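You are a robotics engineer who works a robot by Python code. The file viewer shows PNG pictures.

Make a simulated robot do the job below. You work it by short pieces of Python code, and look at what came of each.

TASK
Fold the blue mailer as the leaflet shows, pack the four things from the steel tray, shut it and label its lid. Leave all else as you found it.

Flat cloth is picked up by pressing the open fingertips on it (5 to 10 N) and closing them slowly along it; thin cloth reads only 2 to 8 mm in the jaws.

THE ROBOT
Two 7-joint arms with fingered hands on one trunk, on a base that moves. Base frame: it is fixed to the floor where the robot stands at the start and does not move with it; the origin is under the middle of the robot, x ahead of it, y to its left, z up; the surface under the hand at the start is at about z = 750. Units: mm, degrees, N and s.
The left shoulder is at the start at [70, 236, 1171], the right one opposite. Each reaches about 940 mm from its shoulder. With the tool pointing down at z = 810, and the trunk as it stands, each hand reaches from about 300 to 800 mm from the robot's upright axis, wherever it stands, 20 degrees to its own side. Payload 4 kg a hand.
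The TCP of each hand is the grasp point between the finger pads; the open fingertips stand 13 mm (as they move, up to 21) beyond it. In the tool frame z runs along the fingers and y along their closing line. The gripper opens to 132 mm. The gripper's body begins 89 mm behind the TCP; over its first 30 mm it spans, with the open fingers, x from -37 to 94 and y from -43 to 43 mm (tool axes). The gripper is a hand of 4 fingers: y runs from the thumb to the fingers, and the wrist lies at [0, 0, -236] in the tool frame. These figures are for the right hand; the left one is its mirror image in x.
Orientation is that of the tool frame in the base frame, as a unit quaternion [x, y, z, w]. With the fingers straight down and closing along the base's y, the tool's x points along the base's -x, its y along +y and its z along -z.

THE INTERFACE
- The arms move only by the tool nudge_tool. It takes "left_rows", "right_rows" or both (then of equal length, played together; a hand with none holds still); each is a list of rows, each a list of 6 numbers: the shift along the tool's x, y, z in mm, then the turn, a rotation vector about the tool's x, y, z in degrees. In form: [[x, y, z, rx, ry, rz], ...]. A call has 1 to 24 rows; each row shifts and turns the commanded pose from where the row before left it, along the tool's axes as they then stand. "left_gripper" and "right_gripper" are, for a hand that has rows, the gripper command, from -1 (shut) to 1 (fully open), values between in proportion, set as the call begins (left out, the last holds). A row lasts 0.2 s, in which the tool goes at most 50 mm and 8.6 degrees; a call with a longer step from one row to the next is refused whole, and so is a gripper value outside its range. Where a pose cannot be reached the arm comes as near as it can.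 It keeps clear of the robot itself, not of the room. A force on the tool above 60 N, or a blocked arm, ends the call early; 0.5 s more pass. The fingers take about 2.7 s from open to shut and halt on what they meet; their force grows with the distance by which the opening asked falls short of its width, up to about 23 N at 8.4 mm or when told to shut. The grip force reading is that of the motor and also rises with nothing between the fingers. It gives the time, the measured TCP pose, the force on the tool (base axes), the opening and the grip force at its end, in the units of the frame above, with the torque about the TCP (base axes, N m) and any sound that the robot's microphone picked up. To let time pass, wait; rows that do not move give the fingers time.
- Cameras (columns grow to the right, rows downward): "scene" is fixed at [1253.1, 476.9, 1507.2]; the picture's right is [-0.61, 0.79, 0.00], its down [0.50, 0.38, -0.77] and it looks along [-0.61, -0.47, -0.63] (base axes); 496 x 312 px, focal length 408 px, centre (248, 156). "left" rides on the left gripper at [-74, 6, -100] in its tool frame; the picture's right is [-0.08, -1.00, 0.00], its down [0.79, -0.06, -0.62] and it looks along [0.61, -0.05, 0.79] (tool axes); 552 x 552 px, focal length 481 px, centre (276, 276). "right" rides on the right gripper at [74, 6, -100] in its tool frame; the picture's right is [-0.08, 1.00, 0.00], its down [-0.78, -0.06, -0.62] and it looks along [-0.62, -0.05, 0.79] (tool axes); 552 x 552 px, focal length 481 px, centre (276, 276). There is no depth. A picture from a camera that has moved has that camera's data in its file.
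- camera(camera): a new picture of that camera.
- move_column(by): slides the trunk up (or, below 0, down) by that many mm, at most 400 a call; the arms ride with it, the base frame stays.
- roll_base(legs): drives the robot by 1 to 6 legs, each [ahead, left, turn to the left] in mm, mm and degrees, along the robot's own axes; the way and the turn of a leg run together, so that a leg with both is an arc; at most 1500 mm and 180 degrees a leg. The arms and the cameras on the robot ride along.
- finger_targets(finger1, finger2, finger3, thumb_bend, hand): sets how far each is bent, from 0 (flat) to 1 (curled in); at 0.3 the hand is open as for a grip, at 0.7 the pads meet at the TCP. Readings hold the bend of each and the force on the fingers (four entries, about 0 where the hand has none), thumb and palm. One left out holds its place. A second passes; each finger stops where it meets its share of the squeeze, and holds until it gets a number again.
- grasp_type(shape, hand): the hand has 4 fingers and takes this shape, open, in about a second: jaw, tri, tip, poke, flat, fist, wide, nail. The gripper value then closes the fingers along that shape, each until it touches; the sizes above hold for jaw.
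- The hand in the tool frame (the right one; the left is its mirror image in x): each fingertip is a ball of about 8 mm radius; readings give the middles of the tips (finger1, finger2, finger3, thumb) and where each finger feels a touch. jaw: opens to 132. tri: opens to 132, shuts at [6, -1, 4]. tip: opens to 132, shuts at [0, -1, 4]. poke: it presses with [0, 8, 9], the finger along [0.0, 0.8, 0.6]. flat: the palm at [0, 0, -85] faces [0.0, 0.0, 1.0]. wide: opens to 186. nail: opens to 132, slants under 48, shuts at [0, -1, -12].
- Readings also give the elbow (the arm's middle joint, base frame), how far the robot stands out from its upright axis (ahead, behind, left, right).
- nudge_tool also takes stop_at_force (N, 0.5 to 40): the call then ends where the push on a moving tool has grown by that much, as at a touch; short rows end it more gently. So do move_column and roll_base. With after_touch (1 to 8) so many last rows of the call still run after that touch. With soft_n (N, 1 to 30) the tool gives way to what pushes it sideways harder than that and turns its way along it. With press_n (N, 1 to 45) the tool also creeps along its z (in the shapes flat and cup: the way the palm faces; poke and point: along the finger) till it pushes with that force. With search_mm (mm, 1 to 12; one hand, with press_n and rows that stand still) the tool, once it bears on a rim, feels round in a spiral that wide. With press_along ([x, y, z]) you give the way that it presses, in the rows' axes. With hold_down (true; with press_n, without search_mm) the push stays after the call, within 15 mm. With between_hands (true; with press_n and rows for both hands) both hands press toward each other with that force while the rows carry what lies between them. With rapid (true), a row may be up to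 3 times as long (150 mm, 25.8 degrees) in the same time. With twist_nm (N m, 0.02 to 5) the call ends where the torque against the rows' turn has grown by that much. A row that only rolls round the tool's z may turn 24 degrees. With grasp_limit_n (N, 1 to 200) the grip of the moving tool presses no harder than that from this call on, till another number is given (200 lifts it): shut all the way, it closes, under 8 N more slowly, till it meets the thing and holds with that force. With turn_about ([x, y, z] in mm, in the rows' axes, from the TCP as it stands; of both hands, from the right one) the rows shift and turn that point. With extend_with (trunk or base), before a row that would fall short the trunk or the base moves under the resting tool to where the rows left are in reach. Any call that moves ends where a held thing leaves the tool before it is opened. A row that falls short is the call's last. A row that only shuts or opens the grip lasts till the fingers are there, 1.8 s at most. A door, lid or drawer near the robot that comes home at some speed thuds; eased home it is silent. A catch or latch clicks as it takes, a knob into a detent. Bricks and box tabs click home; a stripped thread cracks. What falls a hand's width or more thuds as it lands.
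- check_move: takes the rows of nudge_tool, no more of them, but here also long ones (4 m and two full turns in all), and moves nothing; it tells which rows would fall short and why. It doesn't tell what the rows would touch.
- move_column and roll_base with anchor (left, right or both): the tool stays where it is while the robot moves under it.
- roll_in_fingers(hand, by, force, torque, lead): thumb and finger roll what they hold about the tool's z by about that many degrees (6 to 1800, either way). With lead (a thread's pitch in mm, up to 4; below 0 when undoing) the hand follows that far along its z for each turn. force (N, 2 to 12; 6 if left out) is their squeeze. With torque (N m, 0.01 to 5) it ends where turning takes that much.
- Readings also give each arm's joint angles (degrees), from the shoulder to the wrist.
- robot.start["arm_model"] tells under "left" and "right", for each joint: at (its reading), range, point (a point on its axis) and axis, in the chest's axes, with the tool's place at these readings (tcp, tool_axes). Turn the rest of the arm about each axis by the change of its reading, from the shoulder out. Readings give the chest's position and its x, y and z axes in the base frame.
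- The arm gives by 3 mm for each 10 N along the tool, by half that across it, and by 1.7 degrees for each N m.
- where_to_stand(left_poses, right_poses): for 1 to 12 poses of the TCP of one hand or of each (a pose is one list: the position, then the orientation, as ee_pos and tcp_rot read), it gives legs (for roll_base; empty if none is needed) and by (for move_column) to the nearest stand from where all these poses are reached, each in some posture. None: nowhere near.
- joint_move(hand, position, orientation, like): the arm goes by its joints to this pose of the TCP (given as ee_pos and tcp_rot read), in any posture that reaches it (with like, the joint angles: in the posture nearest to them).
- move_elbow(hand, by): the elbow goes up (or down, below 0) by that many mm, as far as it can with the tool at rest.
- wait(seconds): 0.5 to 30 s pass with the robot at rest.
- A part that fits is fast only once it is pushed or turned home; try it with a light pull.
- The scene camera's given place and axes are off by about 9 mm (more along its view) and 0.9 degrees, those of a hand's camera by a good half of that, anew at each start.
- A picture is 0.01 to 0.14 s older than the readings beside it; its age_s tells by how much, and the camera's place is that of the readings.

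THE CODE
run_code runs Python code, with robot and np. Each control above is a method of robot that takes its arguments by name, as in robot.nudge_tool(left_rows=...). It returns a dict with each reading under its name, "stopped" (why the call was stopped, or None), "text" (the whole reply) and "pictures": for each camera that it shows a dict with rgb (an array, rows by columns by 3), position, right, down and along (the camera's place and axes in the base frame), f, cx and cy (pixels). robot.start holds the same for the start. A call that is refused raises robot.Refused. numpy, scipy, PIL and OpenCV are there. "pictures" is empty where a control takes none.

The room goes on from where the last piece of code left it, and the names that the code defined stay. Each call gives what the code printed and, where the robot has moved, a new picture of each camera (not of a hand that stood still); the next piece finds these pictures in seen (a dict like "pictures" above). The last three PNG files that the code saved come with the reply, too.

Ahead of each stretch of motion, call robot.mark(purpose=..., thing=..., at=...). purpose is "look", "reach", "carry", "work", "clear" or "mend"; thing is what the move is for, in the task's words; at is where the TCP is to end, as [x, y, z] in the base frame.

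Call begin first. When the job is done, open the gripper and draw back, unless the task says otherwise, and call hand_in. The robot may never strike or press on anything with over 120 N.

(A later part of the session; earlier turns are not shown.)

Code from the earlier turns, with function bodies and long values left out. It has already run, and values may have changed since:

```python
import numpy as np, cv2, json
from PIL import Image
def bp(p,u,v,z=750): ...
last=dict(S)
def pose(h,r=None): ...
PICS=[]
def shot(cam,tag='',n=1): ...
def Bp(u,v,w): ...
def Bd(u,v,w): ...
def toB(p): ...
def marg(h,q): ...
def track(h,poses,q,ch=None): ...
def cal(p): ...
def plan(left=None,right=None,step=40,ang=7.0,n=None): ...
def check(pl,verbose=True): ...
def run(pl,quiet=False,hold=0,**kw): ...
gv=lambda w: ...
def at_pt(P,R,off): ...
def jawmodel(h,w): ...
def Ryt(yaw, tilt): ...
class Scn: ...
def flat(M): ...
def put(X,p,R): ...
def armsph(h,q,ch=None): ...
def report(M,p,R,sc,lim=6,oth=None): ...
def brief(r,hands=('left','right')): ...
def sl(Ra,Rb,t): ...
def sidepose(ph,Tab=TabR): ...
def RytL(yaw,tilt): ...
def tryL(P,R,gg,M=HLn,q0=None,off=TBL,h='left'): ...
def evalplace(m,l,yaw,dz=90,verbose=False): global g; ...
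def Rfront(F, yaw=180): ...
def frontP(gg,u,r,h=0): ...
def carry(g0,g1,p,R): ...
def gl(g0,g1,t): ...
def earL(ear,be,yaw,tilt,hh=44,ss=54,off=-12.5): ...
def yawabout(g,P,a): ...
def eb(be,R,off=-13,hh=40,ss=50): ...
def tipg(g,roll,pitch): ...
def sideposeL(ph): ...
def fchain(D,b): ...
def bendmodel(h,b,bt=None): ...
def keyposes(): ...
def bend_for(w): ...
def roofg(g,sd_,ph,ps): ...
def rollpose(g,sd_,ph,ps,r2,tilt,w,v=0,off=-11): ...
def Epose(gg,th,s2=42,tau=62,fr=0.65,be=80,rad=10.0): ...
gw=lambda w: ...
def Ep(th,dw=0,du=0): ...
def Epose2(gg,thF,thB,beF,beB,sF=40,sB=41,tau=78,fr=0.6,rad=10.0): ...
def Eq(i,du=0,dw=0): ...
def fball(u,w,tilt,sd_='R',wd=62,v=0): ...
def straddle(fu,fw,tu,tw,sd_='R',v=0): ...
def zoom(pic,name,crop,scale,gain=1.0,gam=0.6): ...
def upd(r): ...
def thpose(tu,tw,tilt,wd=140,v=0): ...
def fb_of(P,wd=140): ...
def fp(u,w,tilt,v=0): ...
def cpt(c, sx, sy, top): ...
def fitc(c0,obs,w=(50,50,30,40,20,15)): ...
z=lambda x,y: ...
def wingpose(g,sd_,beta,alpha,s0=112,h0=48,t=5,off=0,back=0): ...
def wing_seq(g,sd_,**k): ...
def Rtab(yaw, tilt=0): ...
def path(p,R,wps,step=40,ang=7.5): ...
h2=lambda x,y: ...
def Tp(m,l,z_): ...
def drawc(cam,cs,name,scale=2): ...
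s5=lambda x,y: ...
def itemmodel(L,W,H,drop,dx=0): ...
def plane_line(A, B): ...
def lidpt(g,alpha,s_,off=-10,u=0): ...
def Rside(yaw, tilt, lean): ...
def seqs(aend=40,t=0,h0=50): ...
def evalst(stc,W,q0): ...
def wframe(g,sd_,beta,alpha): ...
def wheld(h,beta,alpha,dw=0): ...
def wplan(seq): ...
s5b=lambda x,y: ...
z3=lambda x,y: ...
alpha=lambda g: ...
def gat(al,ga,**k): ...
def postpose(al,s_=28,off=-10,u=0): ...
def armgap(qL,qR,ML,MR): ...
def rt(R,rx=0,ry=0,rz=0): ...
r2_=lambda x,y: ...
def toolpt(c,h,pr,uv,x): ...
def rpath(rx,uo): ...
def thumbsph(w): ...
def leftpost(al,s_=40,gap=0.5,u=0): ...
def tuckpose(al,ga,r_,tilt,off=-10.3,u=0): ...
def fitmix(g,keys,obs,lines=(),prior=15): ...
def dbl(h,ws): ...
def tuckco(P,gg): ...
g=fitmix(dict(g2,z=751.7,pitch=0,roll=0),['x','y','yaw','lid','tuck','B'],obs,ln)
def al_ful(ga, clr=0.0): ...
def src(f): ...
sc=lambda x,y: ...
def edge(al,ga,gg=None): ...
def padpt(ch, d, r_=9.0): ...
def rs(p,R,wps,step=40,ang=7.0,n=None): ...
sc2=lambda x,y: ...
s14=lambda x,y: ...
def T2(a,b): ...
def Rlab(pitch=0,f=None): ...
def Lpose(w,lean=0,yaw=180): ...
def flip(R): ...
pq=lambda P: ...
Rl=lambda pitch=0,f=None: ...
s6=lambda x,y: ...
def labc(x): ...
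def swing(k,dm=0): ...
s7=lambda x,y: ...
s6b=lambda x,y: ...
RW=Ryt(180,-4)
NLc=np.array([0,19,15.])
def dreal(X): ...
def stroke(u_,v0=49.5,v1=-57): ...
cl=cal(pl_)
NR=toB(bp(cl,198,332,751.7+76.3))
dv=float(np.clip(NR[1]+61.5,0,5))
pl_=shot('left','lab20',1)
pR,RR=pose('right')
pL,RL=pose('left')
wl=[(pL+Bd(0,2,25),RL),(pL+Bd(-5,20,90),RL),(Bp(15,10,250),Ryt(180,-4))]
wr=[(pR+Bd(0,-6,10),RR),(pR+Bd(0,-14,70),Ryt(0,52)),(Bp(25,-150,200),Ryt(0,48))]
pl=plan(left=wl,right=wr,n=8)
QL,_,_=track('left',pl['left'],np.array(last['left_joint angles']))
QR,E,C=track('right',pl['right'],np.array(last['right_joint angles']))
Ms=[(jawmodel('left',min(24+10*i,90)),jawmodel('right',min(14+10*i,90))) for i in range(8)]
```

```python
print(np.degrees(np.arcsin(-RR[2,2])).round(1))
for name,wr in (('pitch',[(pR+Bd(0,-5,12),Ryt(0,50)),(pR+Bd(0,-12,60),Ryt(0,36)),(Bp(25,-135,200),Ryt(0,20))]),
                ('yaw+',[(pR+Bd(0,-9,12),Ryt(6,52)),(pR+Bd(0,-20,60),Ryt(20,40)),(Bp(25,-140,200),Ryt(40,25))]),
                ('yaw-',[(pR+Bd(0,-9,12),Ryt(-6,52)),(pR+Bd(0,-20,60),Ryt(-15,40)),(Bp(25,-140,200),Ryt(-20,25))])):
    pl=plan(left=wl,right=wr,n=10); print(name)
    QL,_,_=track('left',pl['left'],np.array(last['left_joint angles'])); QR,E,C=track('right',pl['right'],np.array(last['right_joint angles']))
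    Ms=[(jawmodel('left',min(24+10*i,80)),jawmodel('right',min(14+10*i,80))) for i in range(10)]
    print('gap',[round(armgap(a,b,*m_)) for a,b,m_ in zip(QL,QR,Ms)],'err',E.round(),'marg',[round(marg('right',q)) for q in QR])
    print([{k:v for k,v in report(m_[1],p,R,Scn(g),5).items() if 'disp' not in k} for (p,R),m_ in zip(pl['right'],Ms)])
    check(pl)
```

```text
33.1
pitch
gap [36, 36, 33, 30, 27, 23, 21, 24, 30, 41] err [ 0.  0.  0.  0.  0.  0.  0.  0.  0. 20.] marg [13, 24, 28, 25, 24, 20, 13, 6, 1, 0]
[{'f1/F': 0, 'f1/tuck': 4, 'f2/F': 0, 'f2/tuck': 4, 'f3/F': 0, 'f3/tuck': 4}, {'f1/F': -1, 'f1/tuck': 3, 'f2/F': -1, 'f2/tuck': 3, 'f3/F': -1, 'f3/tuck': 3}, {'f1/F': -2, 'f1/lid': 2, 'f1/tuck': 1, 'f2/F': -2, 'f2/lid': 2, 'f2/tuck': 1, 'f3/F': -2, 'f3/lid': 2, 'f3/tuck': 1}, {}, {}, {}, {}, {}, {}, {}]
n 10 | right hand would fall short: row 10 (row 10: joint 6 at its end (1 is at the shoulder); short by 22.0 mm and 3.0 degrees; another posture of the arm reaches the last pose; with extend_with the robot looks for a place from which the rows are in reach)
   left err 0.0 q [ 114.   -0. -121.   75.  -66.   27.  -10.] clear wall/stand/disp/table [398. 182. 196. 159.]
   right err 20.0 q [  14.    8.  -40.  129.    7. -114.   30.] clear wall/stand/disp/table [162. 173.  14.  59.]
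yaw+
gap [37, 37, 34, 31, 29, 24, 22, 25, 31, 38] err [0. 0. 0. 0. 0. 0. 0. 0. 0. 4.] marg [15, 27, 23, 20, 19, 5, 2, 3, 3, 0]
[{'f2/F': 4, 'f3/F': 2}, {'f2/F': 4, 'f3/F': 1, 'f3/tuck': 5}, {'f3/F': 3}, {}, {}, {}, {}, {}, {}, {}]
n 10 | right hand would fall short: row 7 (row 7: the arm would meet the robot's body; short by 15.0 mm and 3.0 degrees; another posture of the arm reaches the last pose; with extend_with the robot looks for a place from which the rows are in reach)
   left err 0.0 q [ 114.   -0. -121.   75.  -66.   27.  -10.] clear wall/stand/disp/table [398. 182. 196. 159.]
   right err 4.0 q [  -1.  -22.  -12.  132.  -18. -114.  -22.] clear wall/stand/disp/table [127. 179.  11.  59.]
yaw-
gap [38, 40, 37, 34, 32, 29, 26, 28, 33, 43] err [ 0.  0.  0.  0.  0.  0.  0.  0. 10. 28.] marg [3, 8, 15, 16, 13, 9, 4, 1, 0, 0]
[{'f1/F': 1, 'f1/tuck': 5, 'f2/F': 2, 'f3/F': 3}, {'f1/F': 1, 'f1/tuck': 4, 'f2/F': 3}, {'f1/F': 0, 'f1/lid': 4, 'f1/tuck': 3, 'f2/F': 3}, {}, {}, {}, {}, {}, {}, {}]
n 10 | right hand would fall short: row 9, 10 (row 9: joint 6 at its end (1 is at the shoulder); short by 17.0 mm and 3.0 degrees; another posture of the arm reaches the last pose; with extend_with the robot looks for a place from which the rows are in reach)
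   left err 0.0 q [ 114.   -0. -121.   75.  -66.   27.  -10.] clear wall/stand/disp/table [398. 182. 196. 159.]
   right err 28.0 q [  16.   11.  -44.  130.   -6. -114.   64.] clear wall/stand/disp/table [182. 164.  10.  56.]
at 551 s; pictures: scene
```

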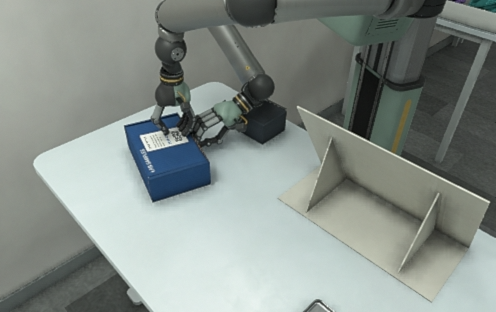

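```python
wr=[(pR+Bd(0,-14,8),Ryt(1,49)),(pR+Bd(0,-32,55),Ryt(2,43)),(Bp(25,-150,185),Ryt(2,46))]
pl=plan(left=wl,right=wr,n=9)
QL,_,_=track('left',pl['left'],np.array(last['left_joint angles'])); QR,E,C=track('right',pl['right'],np.array(last['right_joint angles']))
Ms=[(jawmodel('left',min(24+10*i,80)),jawmodel('right',min(14+10*i,70))) for i in range(9)]
gp=[round(armgap(a,b,*m_)) for a,b,m_ in zip(QL,QR,Ms)]; dd=[min(dreal(put(flat(m_[1])[0],p,R)),dreal(armsph('right',q))).round() for (p,R),m_,q in zip(pl['right'],Ms,QR)]
hits=[{k:v for k,v in report(m_[1],p,R,Scn(g),3).items() if 'disp' not in k} for (p,R),m_ in zip(pl['right'],Ms)]
print(gp,dd,hits)
if check(pl) and min(gp)>20 and min(dd)>15 and not any(hits):
    robot.mark(purpose='clear',thing='blue mailer',at=wr[-1][0].round().tolist())
    r=run(pl,left_gripper=gw(80),right_gripper=gv(70))
    ps=shot('scene','end',5); pr=shot('right','end',2); pl_=shot('left','end',2); cs=cal(ps); cr=cal(pr); cl=cal(pl_)
    zoom(ps,'a.png',(100,80,300,220),5,1.1,0.75); zoom(pr,'b.png',(0,0,552,552),2,1.0,0.8); zoom(pl_,'c.png',(0,0,552,552),2,1.0,0.8)
```

```text
[42, 49, 51, 51, 50, 50, 52, 59, 67] [np.float64(27.0), np.float64(33.0), np.float64(41.0), np.float64(47.0), np.float64(51.0), np.float64(58.0), np.float64(70.0), np.float64(83.0), np.float64(97.0)] [{}, {}, {}, {}, {}, {}, {}, {}, {}]
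n 9 | every row is in reach
   left err 0.0 q [ 114.   -0. -120.   75.  -66.   27.  -10.] clear wall/stand/disp/table [398. 182. 197. 161.]
   right err 0.0 q [  68.   30. -116.  137.   44.  -99.   64.] clear wall/stand/disp/table [129. 160.   9.  55.]
t=554.4 stopped=None
 L B=[ 13.5   6.3 246.6] F=[0.3 0.7 0. ] w=79.4 ff=[0.0, 0.1, 0.0, 0.0, 0.0, 0.0] q=[111, 2, -114, 76, -72, 22, -11]
 R B=[  23.4 -155.6  187.6] F=[ 1.2 -0.2 -0.9] w=69.5 ff=[0.0, 0.0, 0.0, 0.0, 0.0, 0.1] q=[78, 24, -126, 138, 54, -102, 67]
  | left joints allow a turn about the tool's z of: [180.0, -190.0]
  | right joints allow a turn about the tool's z of: [110.0, -240.0]
at 554 s; pictures: scene, right, left, a.png, b.png, c.png
```

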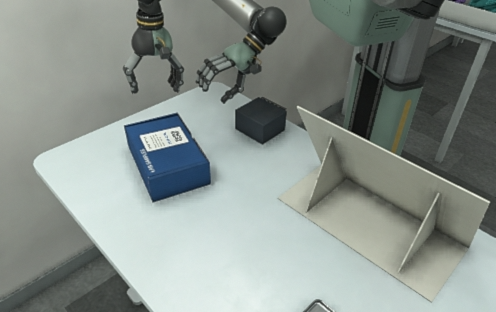

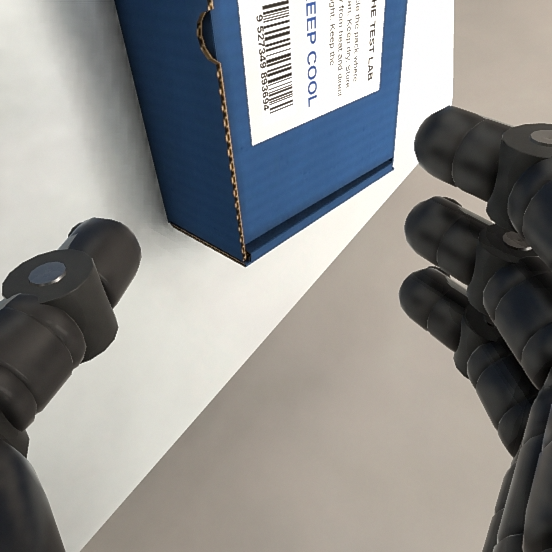

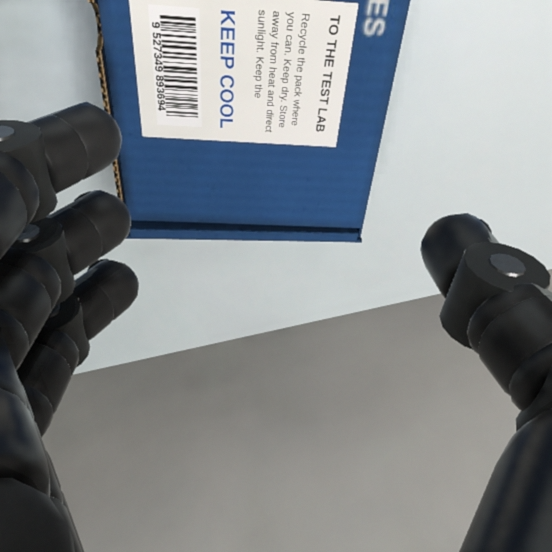

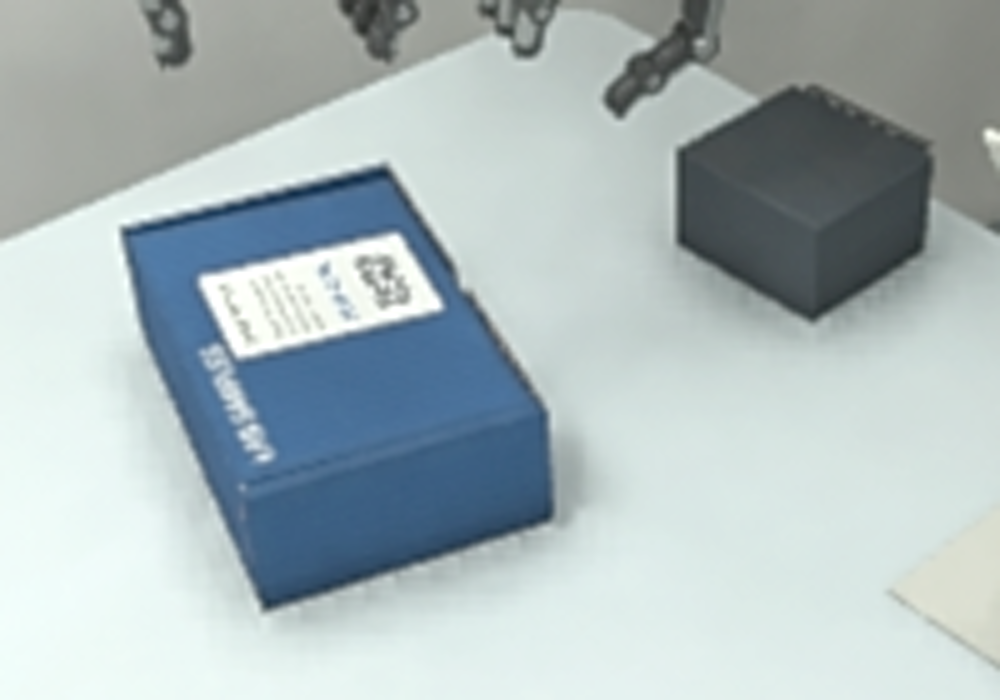

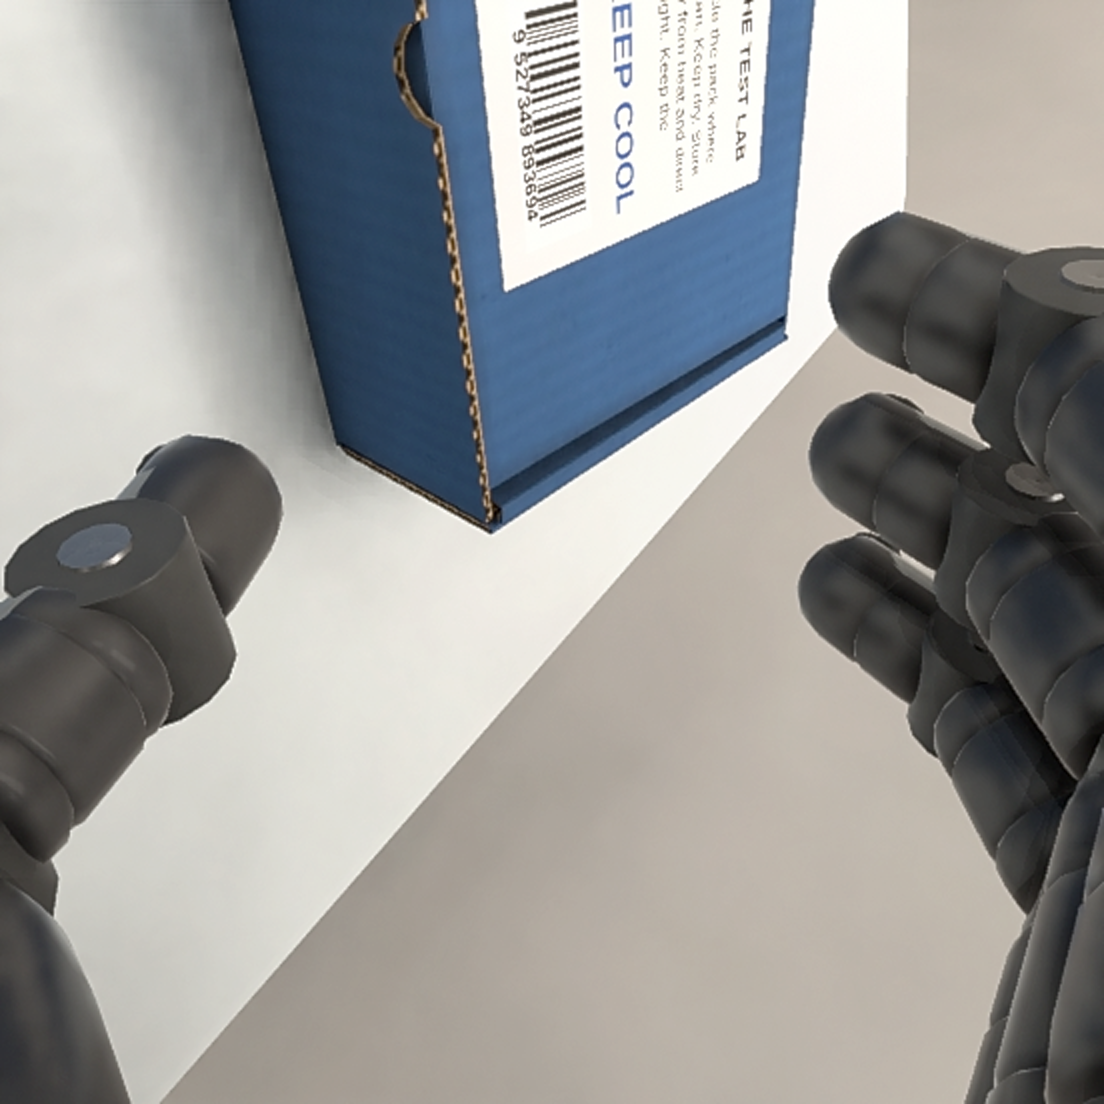

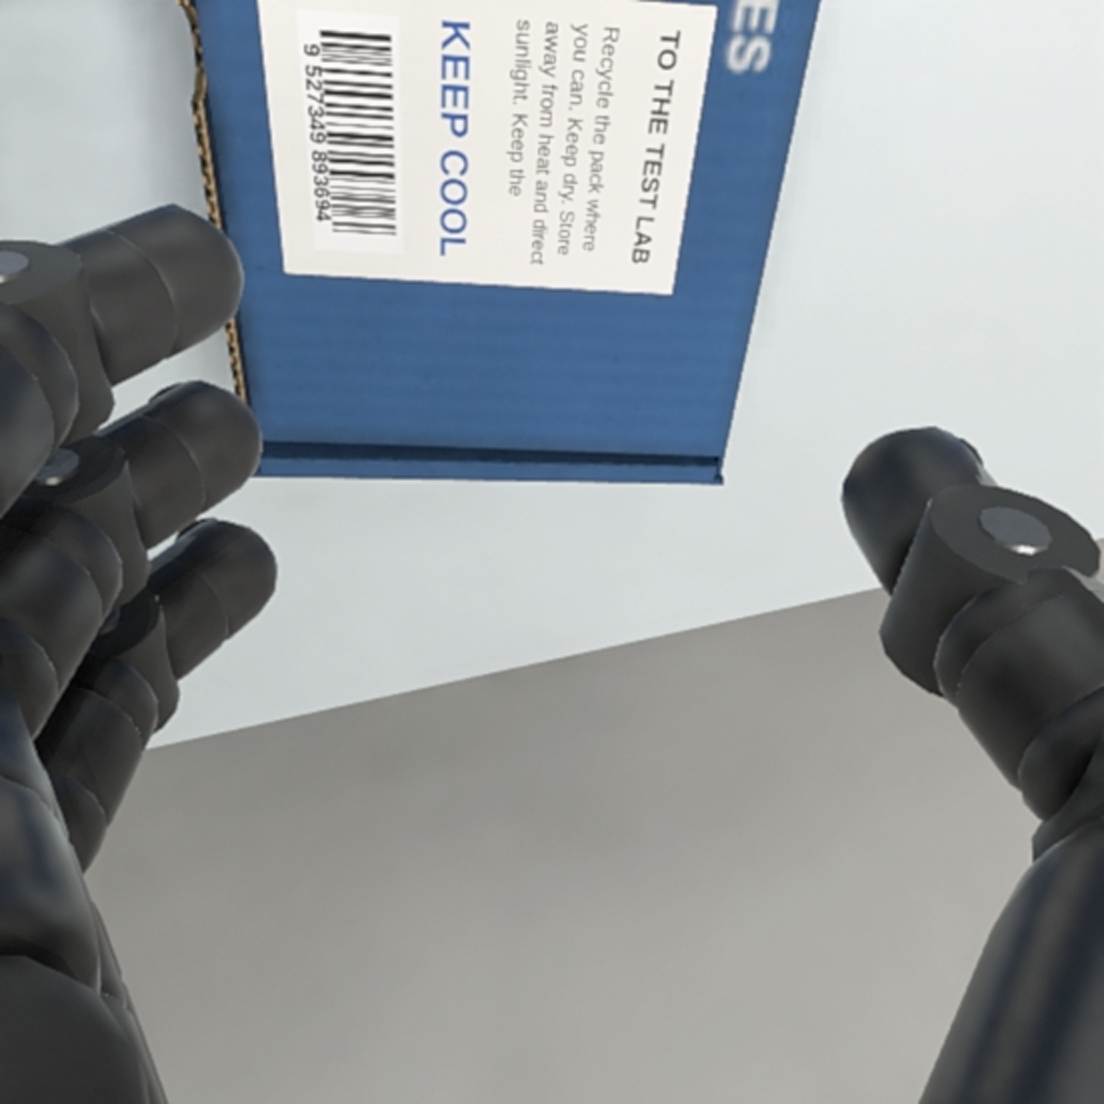

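```python
s5=lambda x,y:(100+x/5,80+y/5)
obs=[(cr,'R','-b','Hs',h2(495,531)),(cr,'R','b','Hs',h2(788,338)),(cr,'base','a','-b',h2(338,446)),(cl,'R','b','Hs',h2(723,483)),
     (cs,'R','b','Hs',s5(122,227)),(cs,'R','-b','Hs',s5(387,164)),(cs,'L','-b','Hs',s5(547,408)),(cs,'base','-a','b',s5(264,609)),(cs,'base','-a','-b',s5(552,517))]
g7=fitmix(g,['x','y','yaw'],obs,[(cl,'B','H',h2(820,3)),(cl,'F','H',h2(212,200)),(cr,'F','H',h2(462,300))]); g.update(x=g7['x'],y=g7['y'],yaw=g7['yaw'])
zl=751.7+77
for nm,c,uv in (('R NR',cr,h2(505,292)),('R FR',cr,h2(759,181)),('L NR',cl,h2(285,272)),('L FR',cl,h2(672,295)),('L FL',cl,h2(717,6)),('S FL',cs,s5(240,360)),('S FR',cs,s5(198,276)),('S NR',cs,s5(400,232)),('S NL',cs,s5(445,309))):
    print(nm,toB(bp(c,*uv,zl)).round(1))
r=upd(robot.wait(seconds=3)); pe=shot('scene','end2',4)
print('change in 3 s',np.abs(cv2.GaussianBlur(pe['rgb'].astype(float),(3,3),0)-cv2.GaussianBlur(ps['rgb'].astype(float),(3,3),0))[110:205,120:215].max().round())
Image.fromarray(cv2.resize(np.vstack([PICS[0]['rgb'],pe['rgb']]),None,fx=2,fy=2,interpolation=cv2.INTER_CUBIC)).save('a.png')
```

```text
{'x': (681.6, 0.6), 'y': (-213.8, 0.8), 'yaw': (-26.6, 0.3)} rms 0.77 alpha 90.0
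R NR [ 56.6 -62.8  77. ]
R FR [60.1 56.6 77. ]
L NR [ 52.8 -63.6  77. ]
L FR [55.7 50.3 77. ]
L FL [-21.1  50.6  77. ]
S FL [-18.  51.  77.]
S FR [64.8 51.3 77. ]
S NR [ 56.6 -63.6  77. ]
S NL [-23.  -61.6  77. ]
change in 3 s 2.0
at 557 s; pictures: scene, a.png
```

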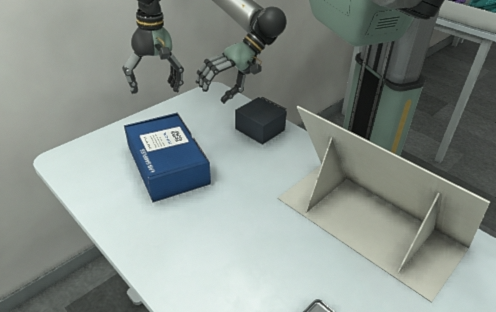

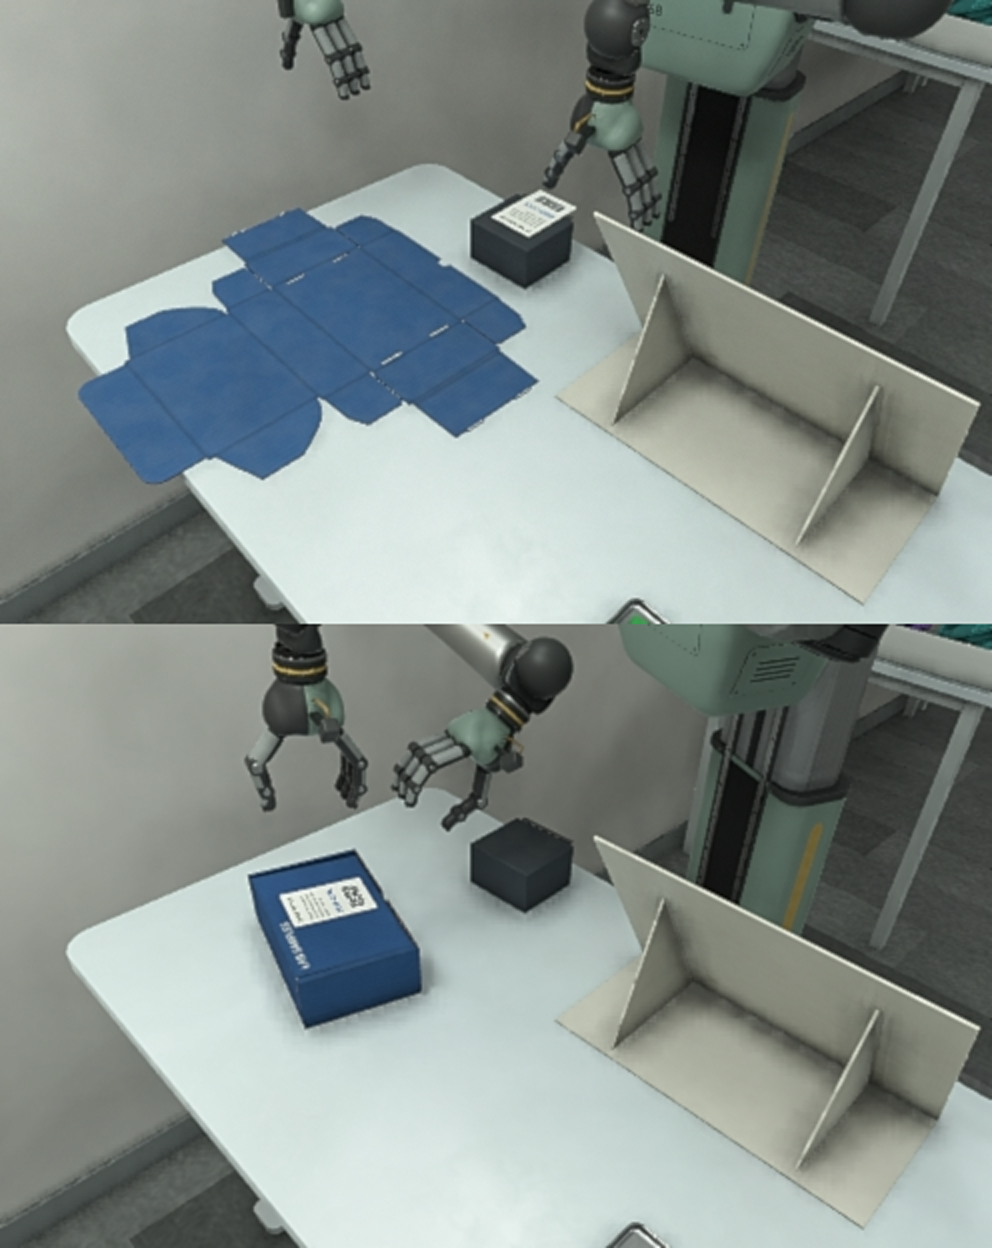

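Request:
hand_in()

```text
Handed in.
```

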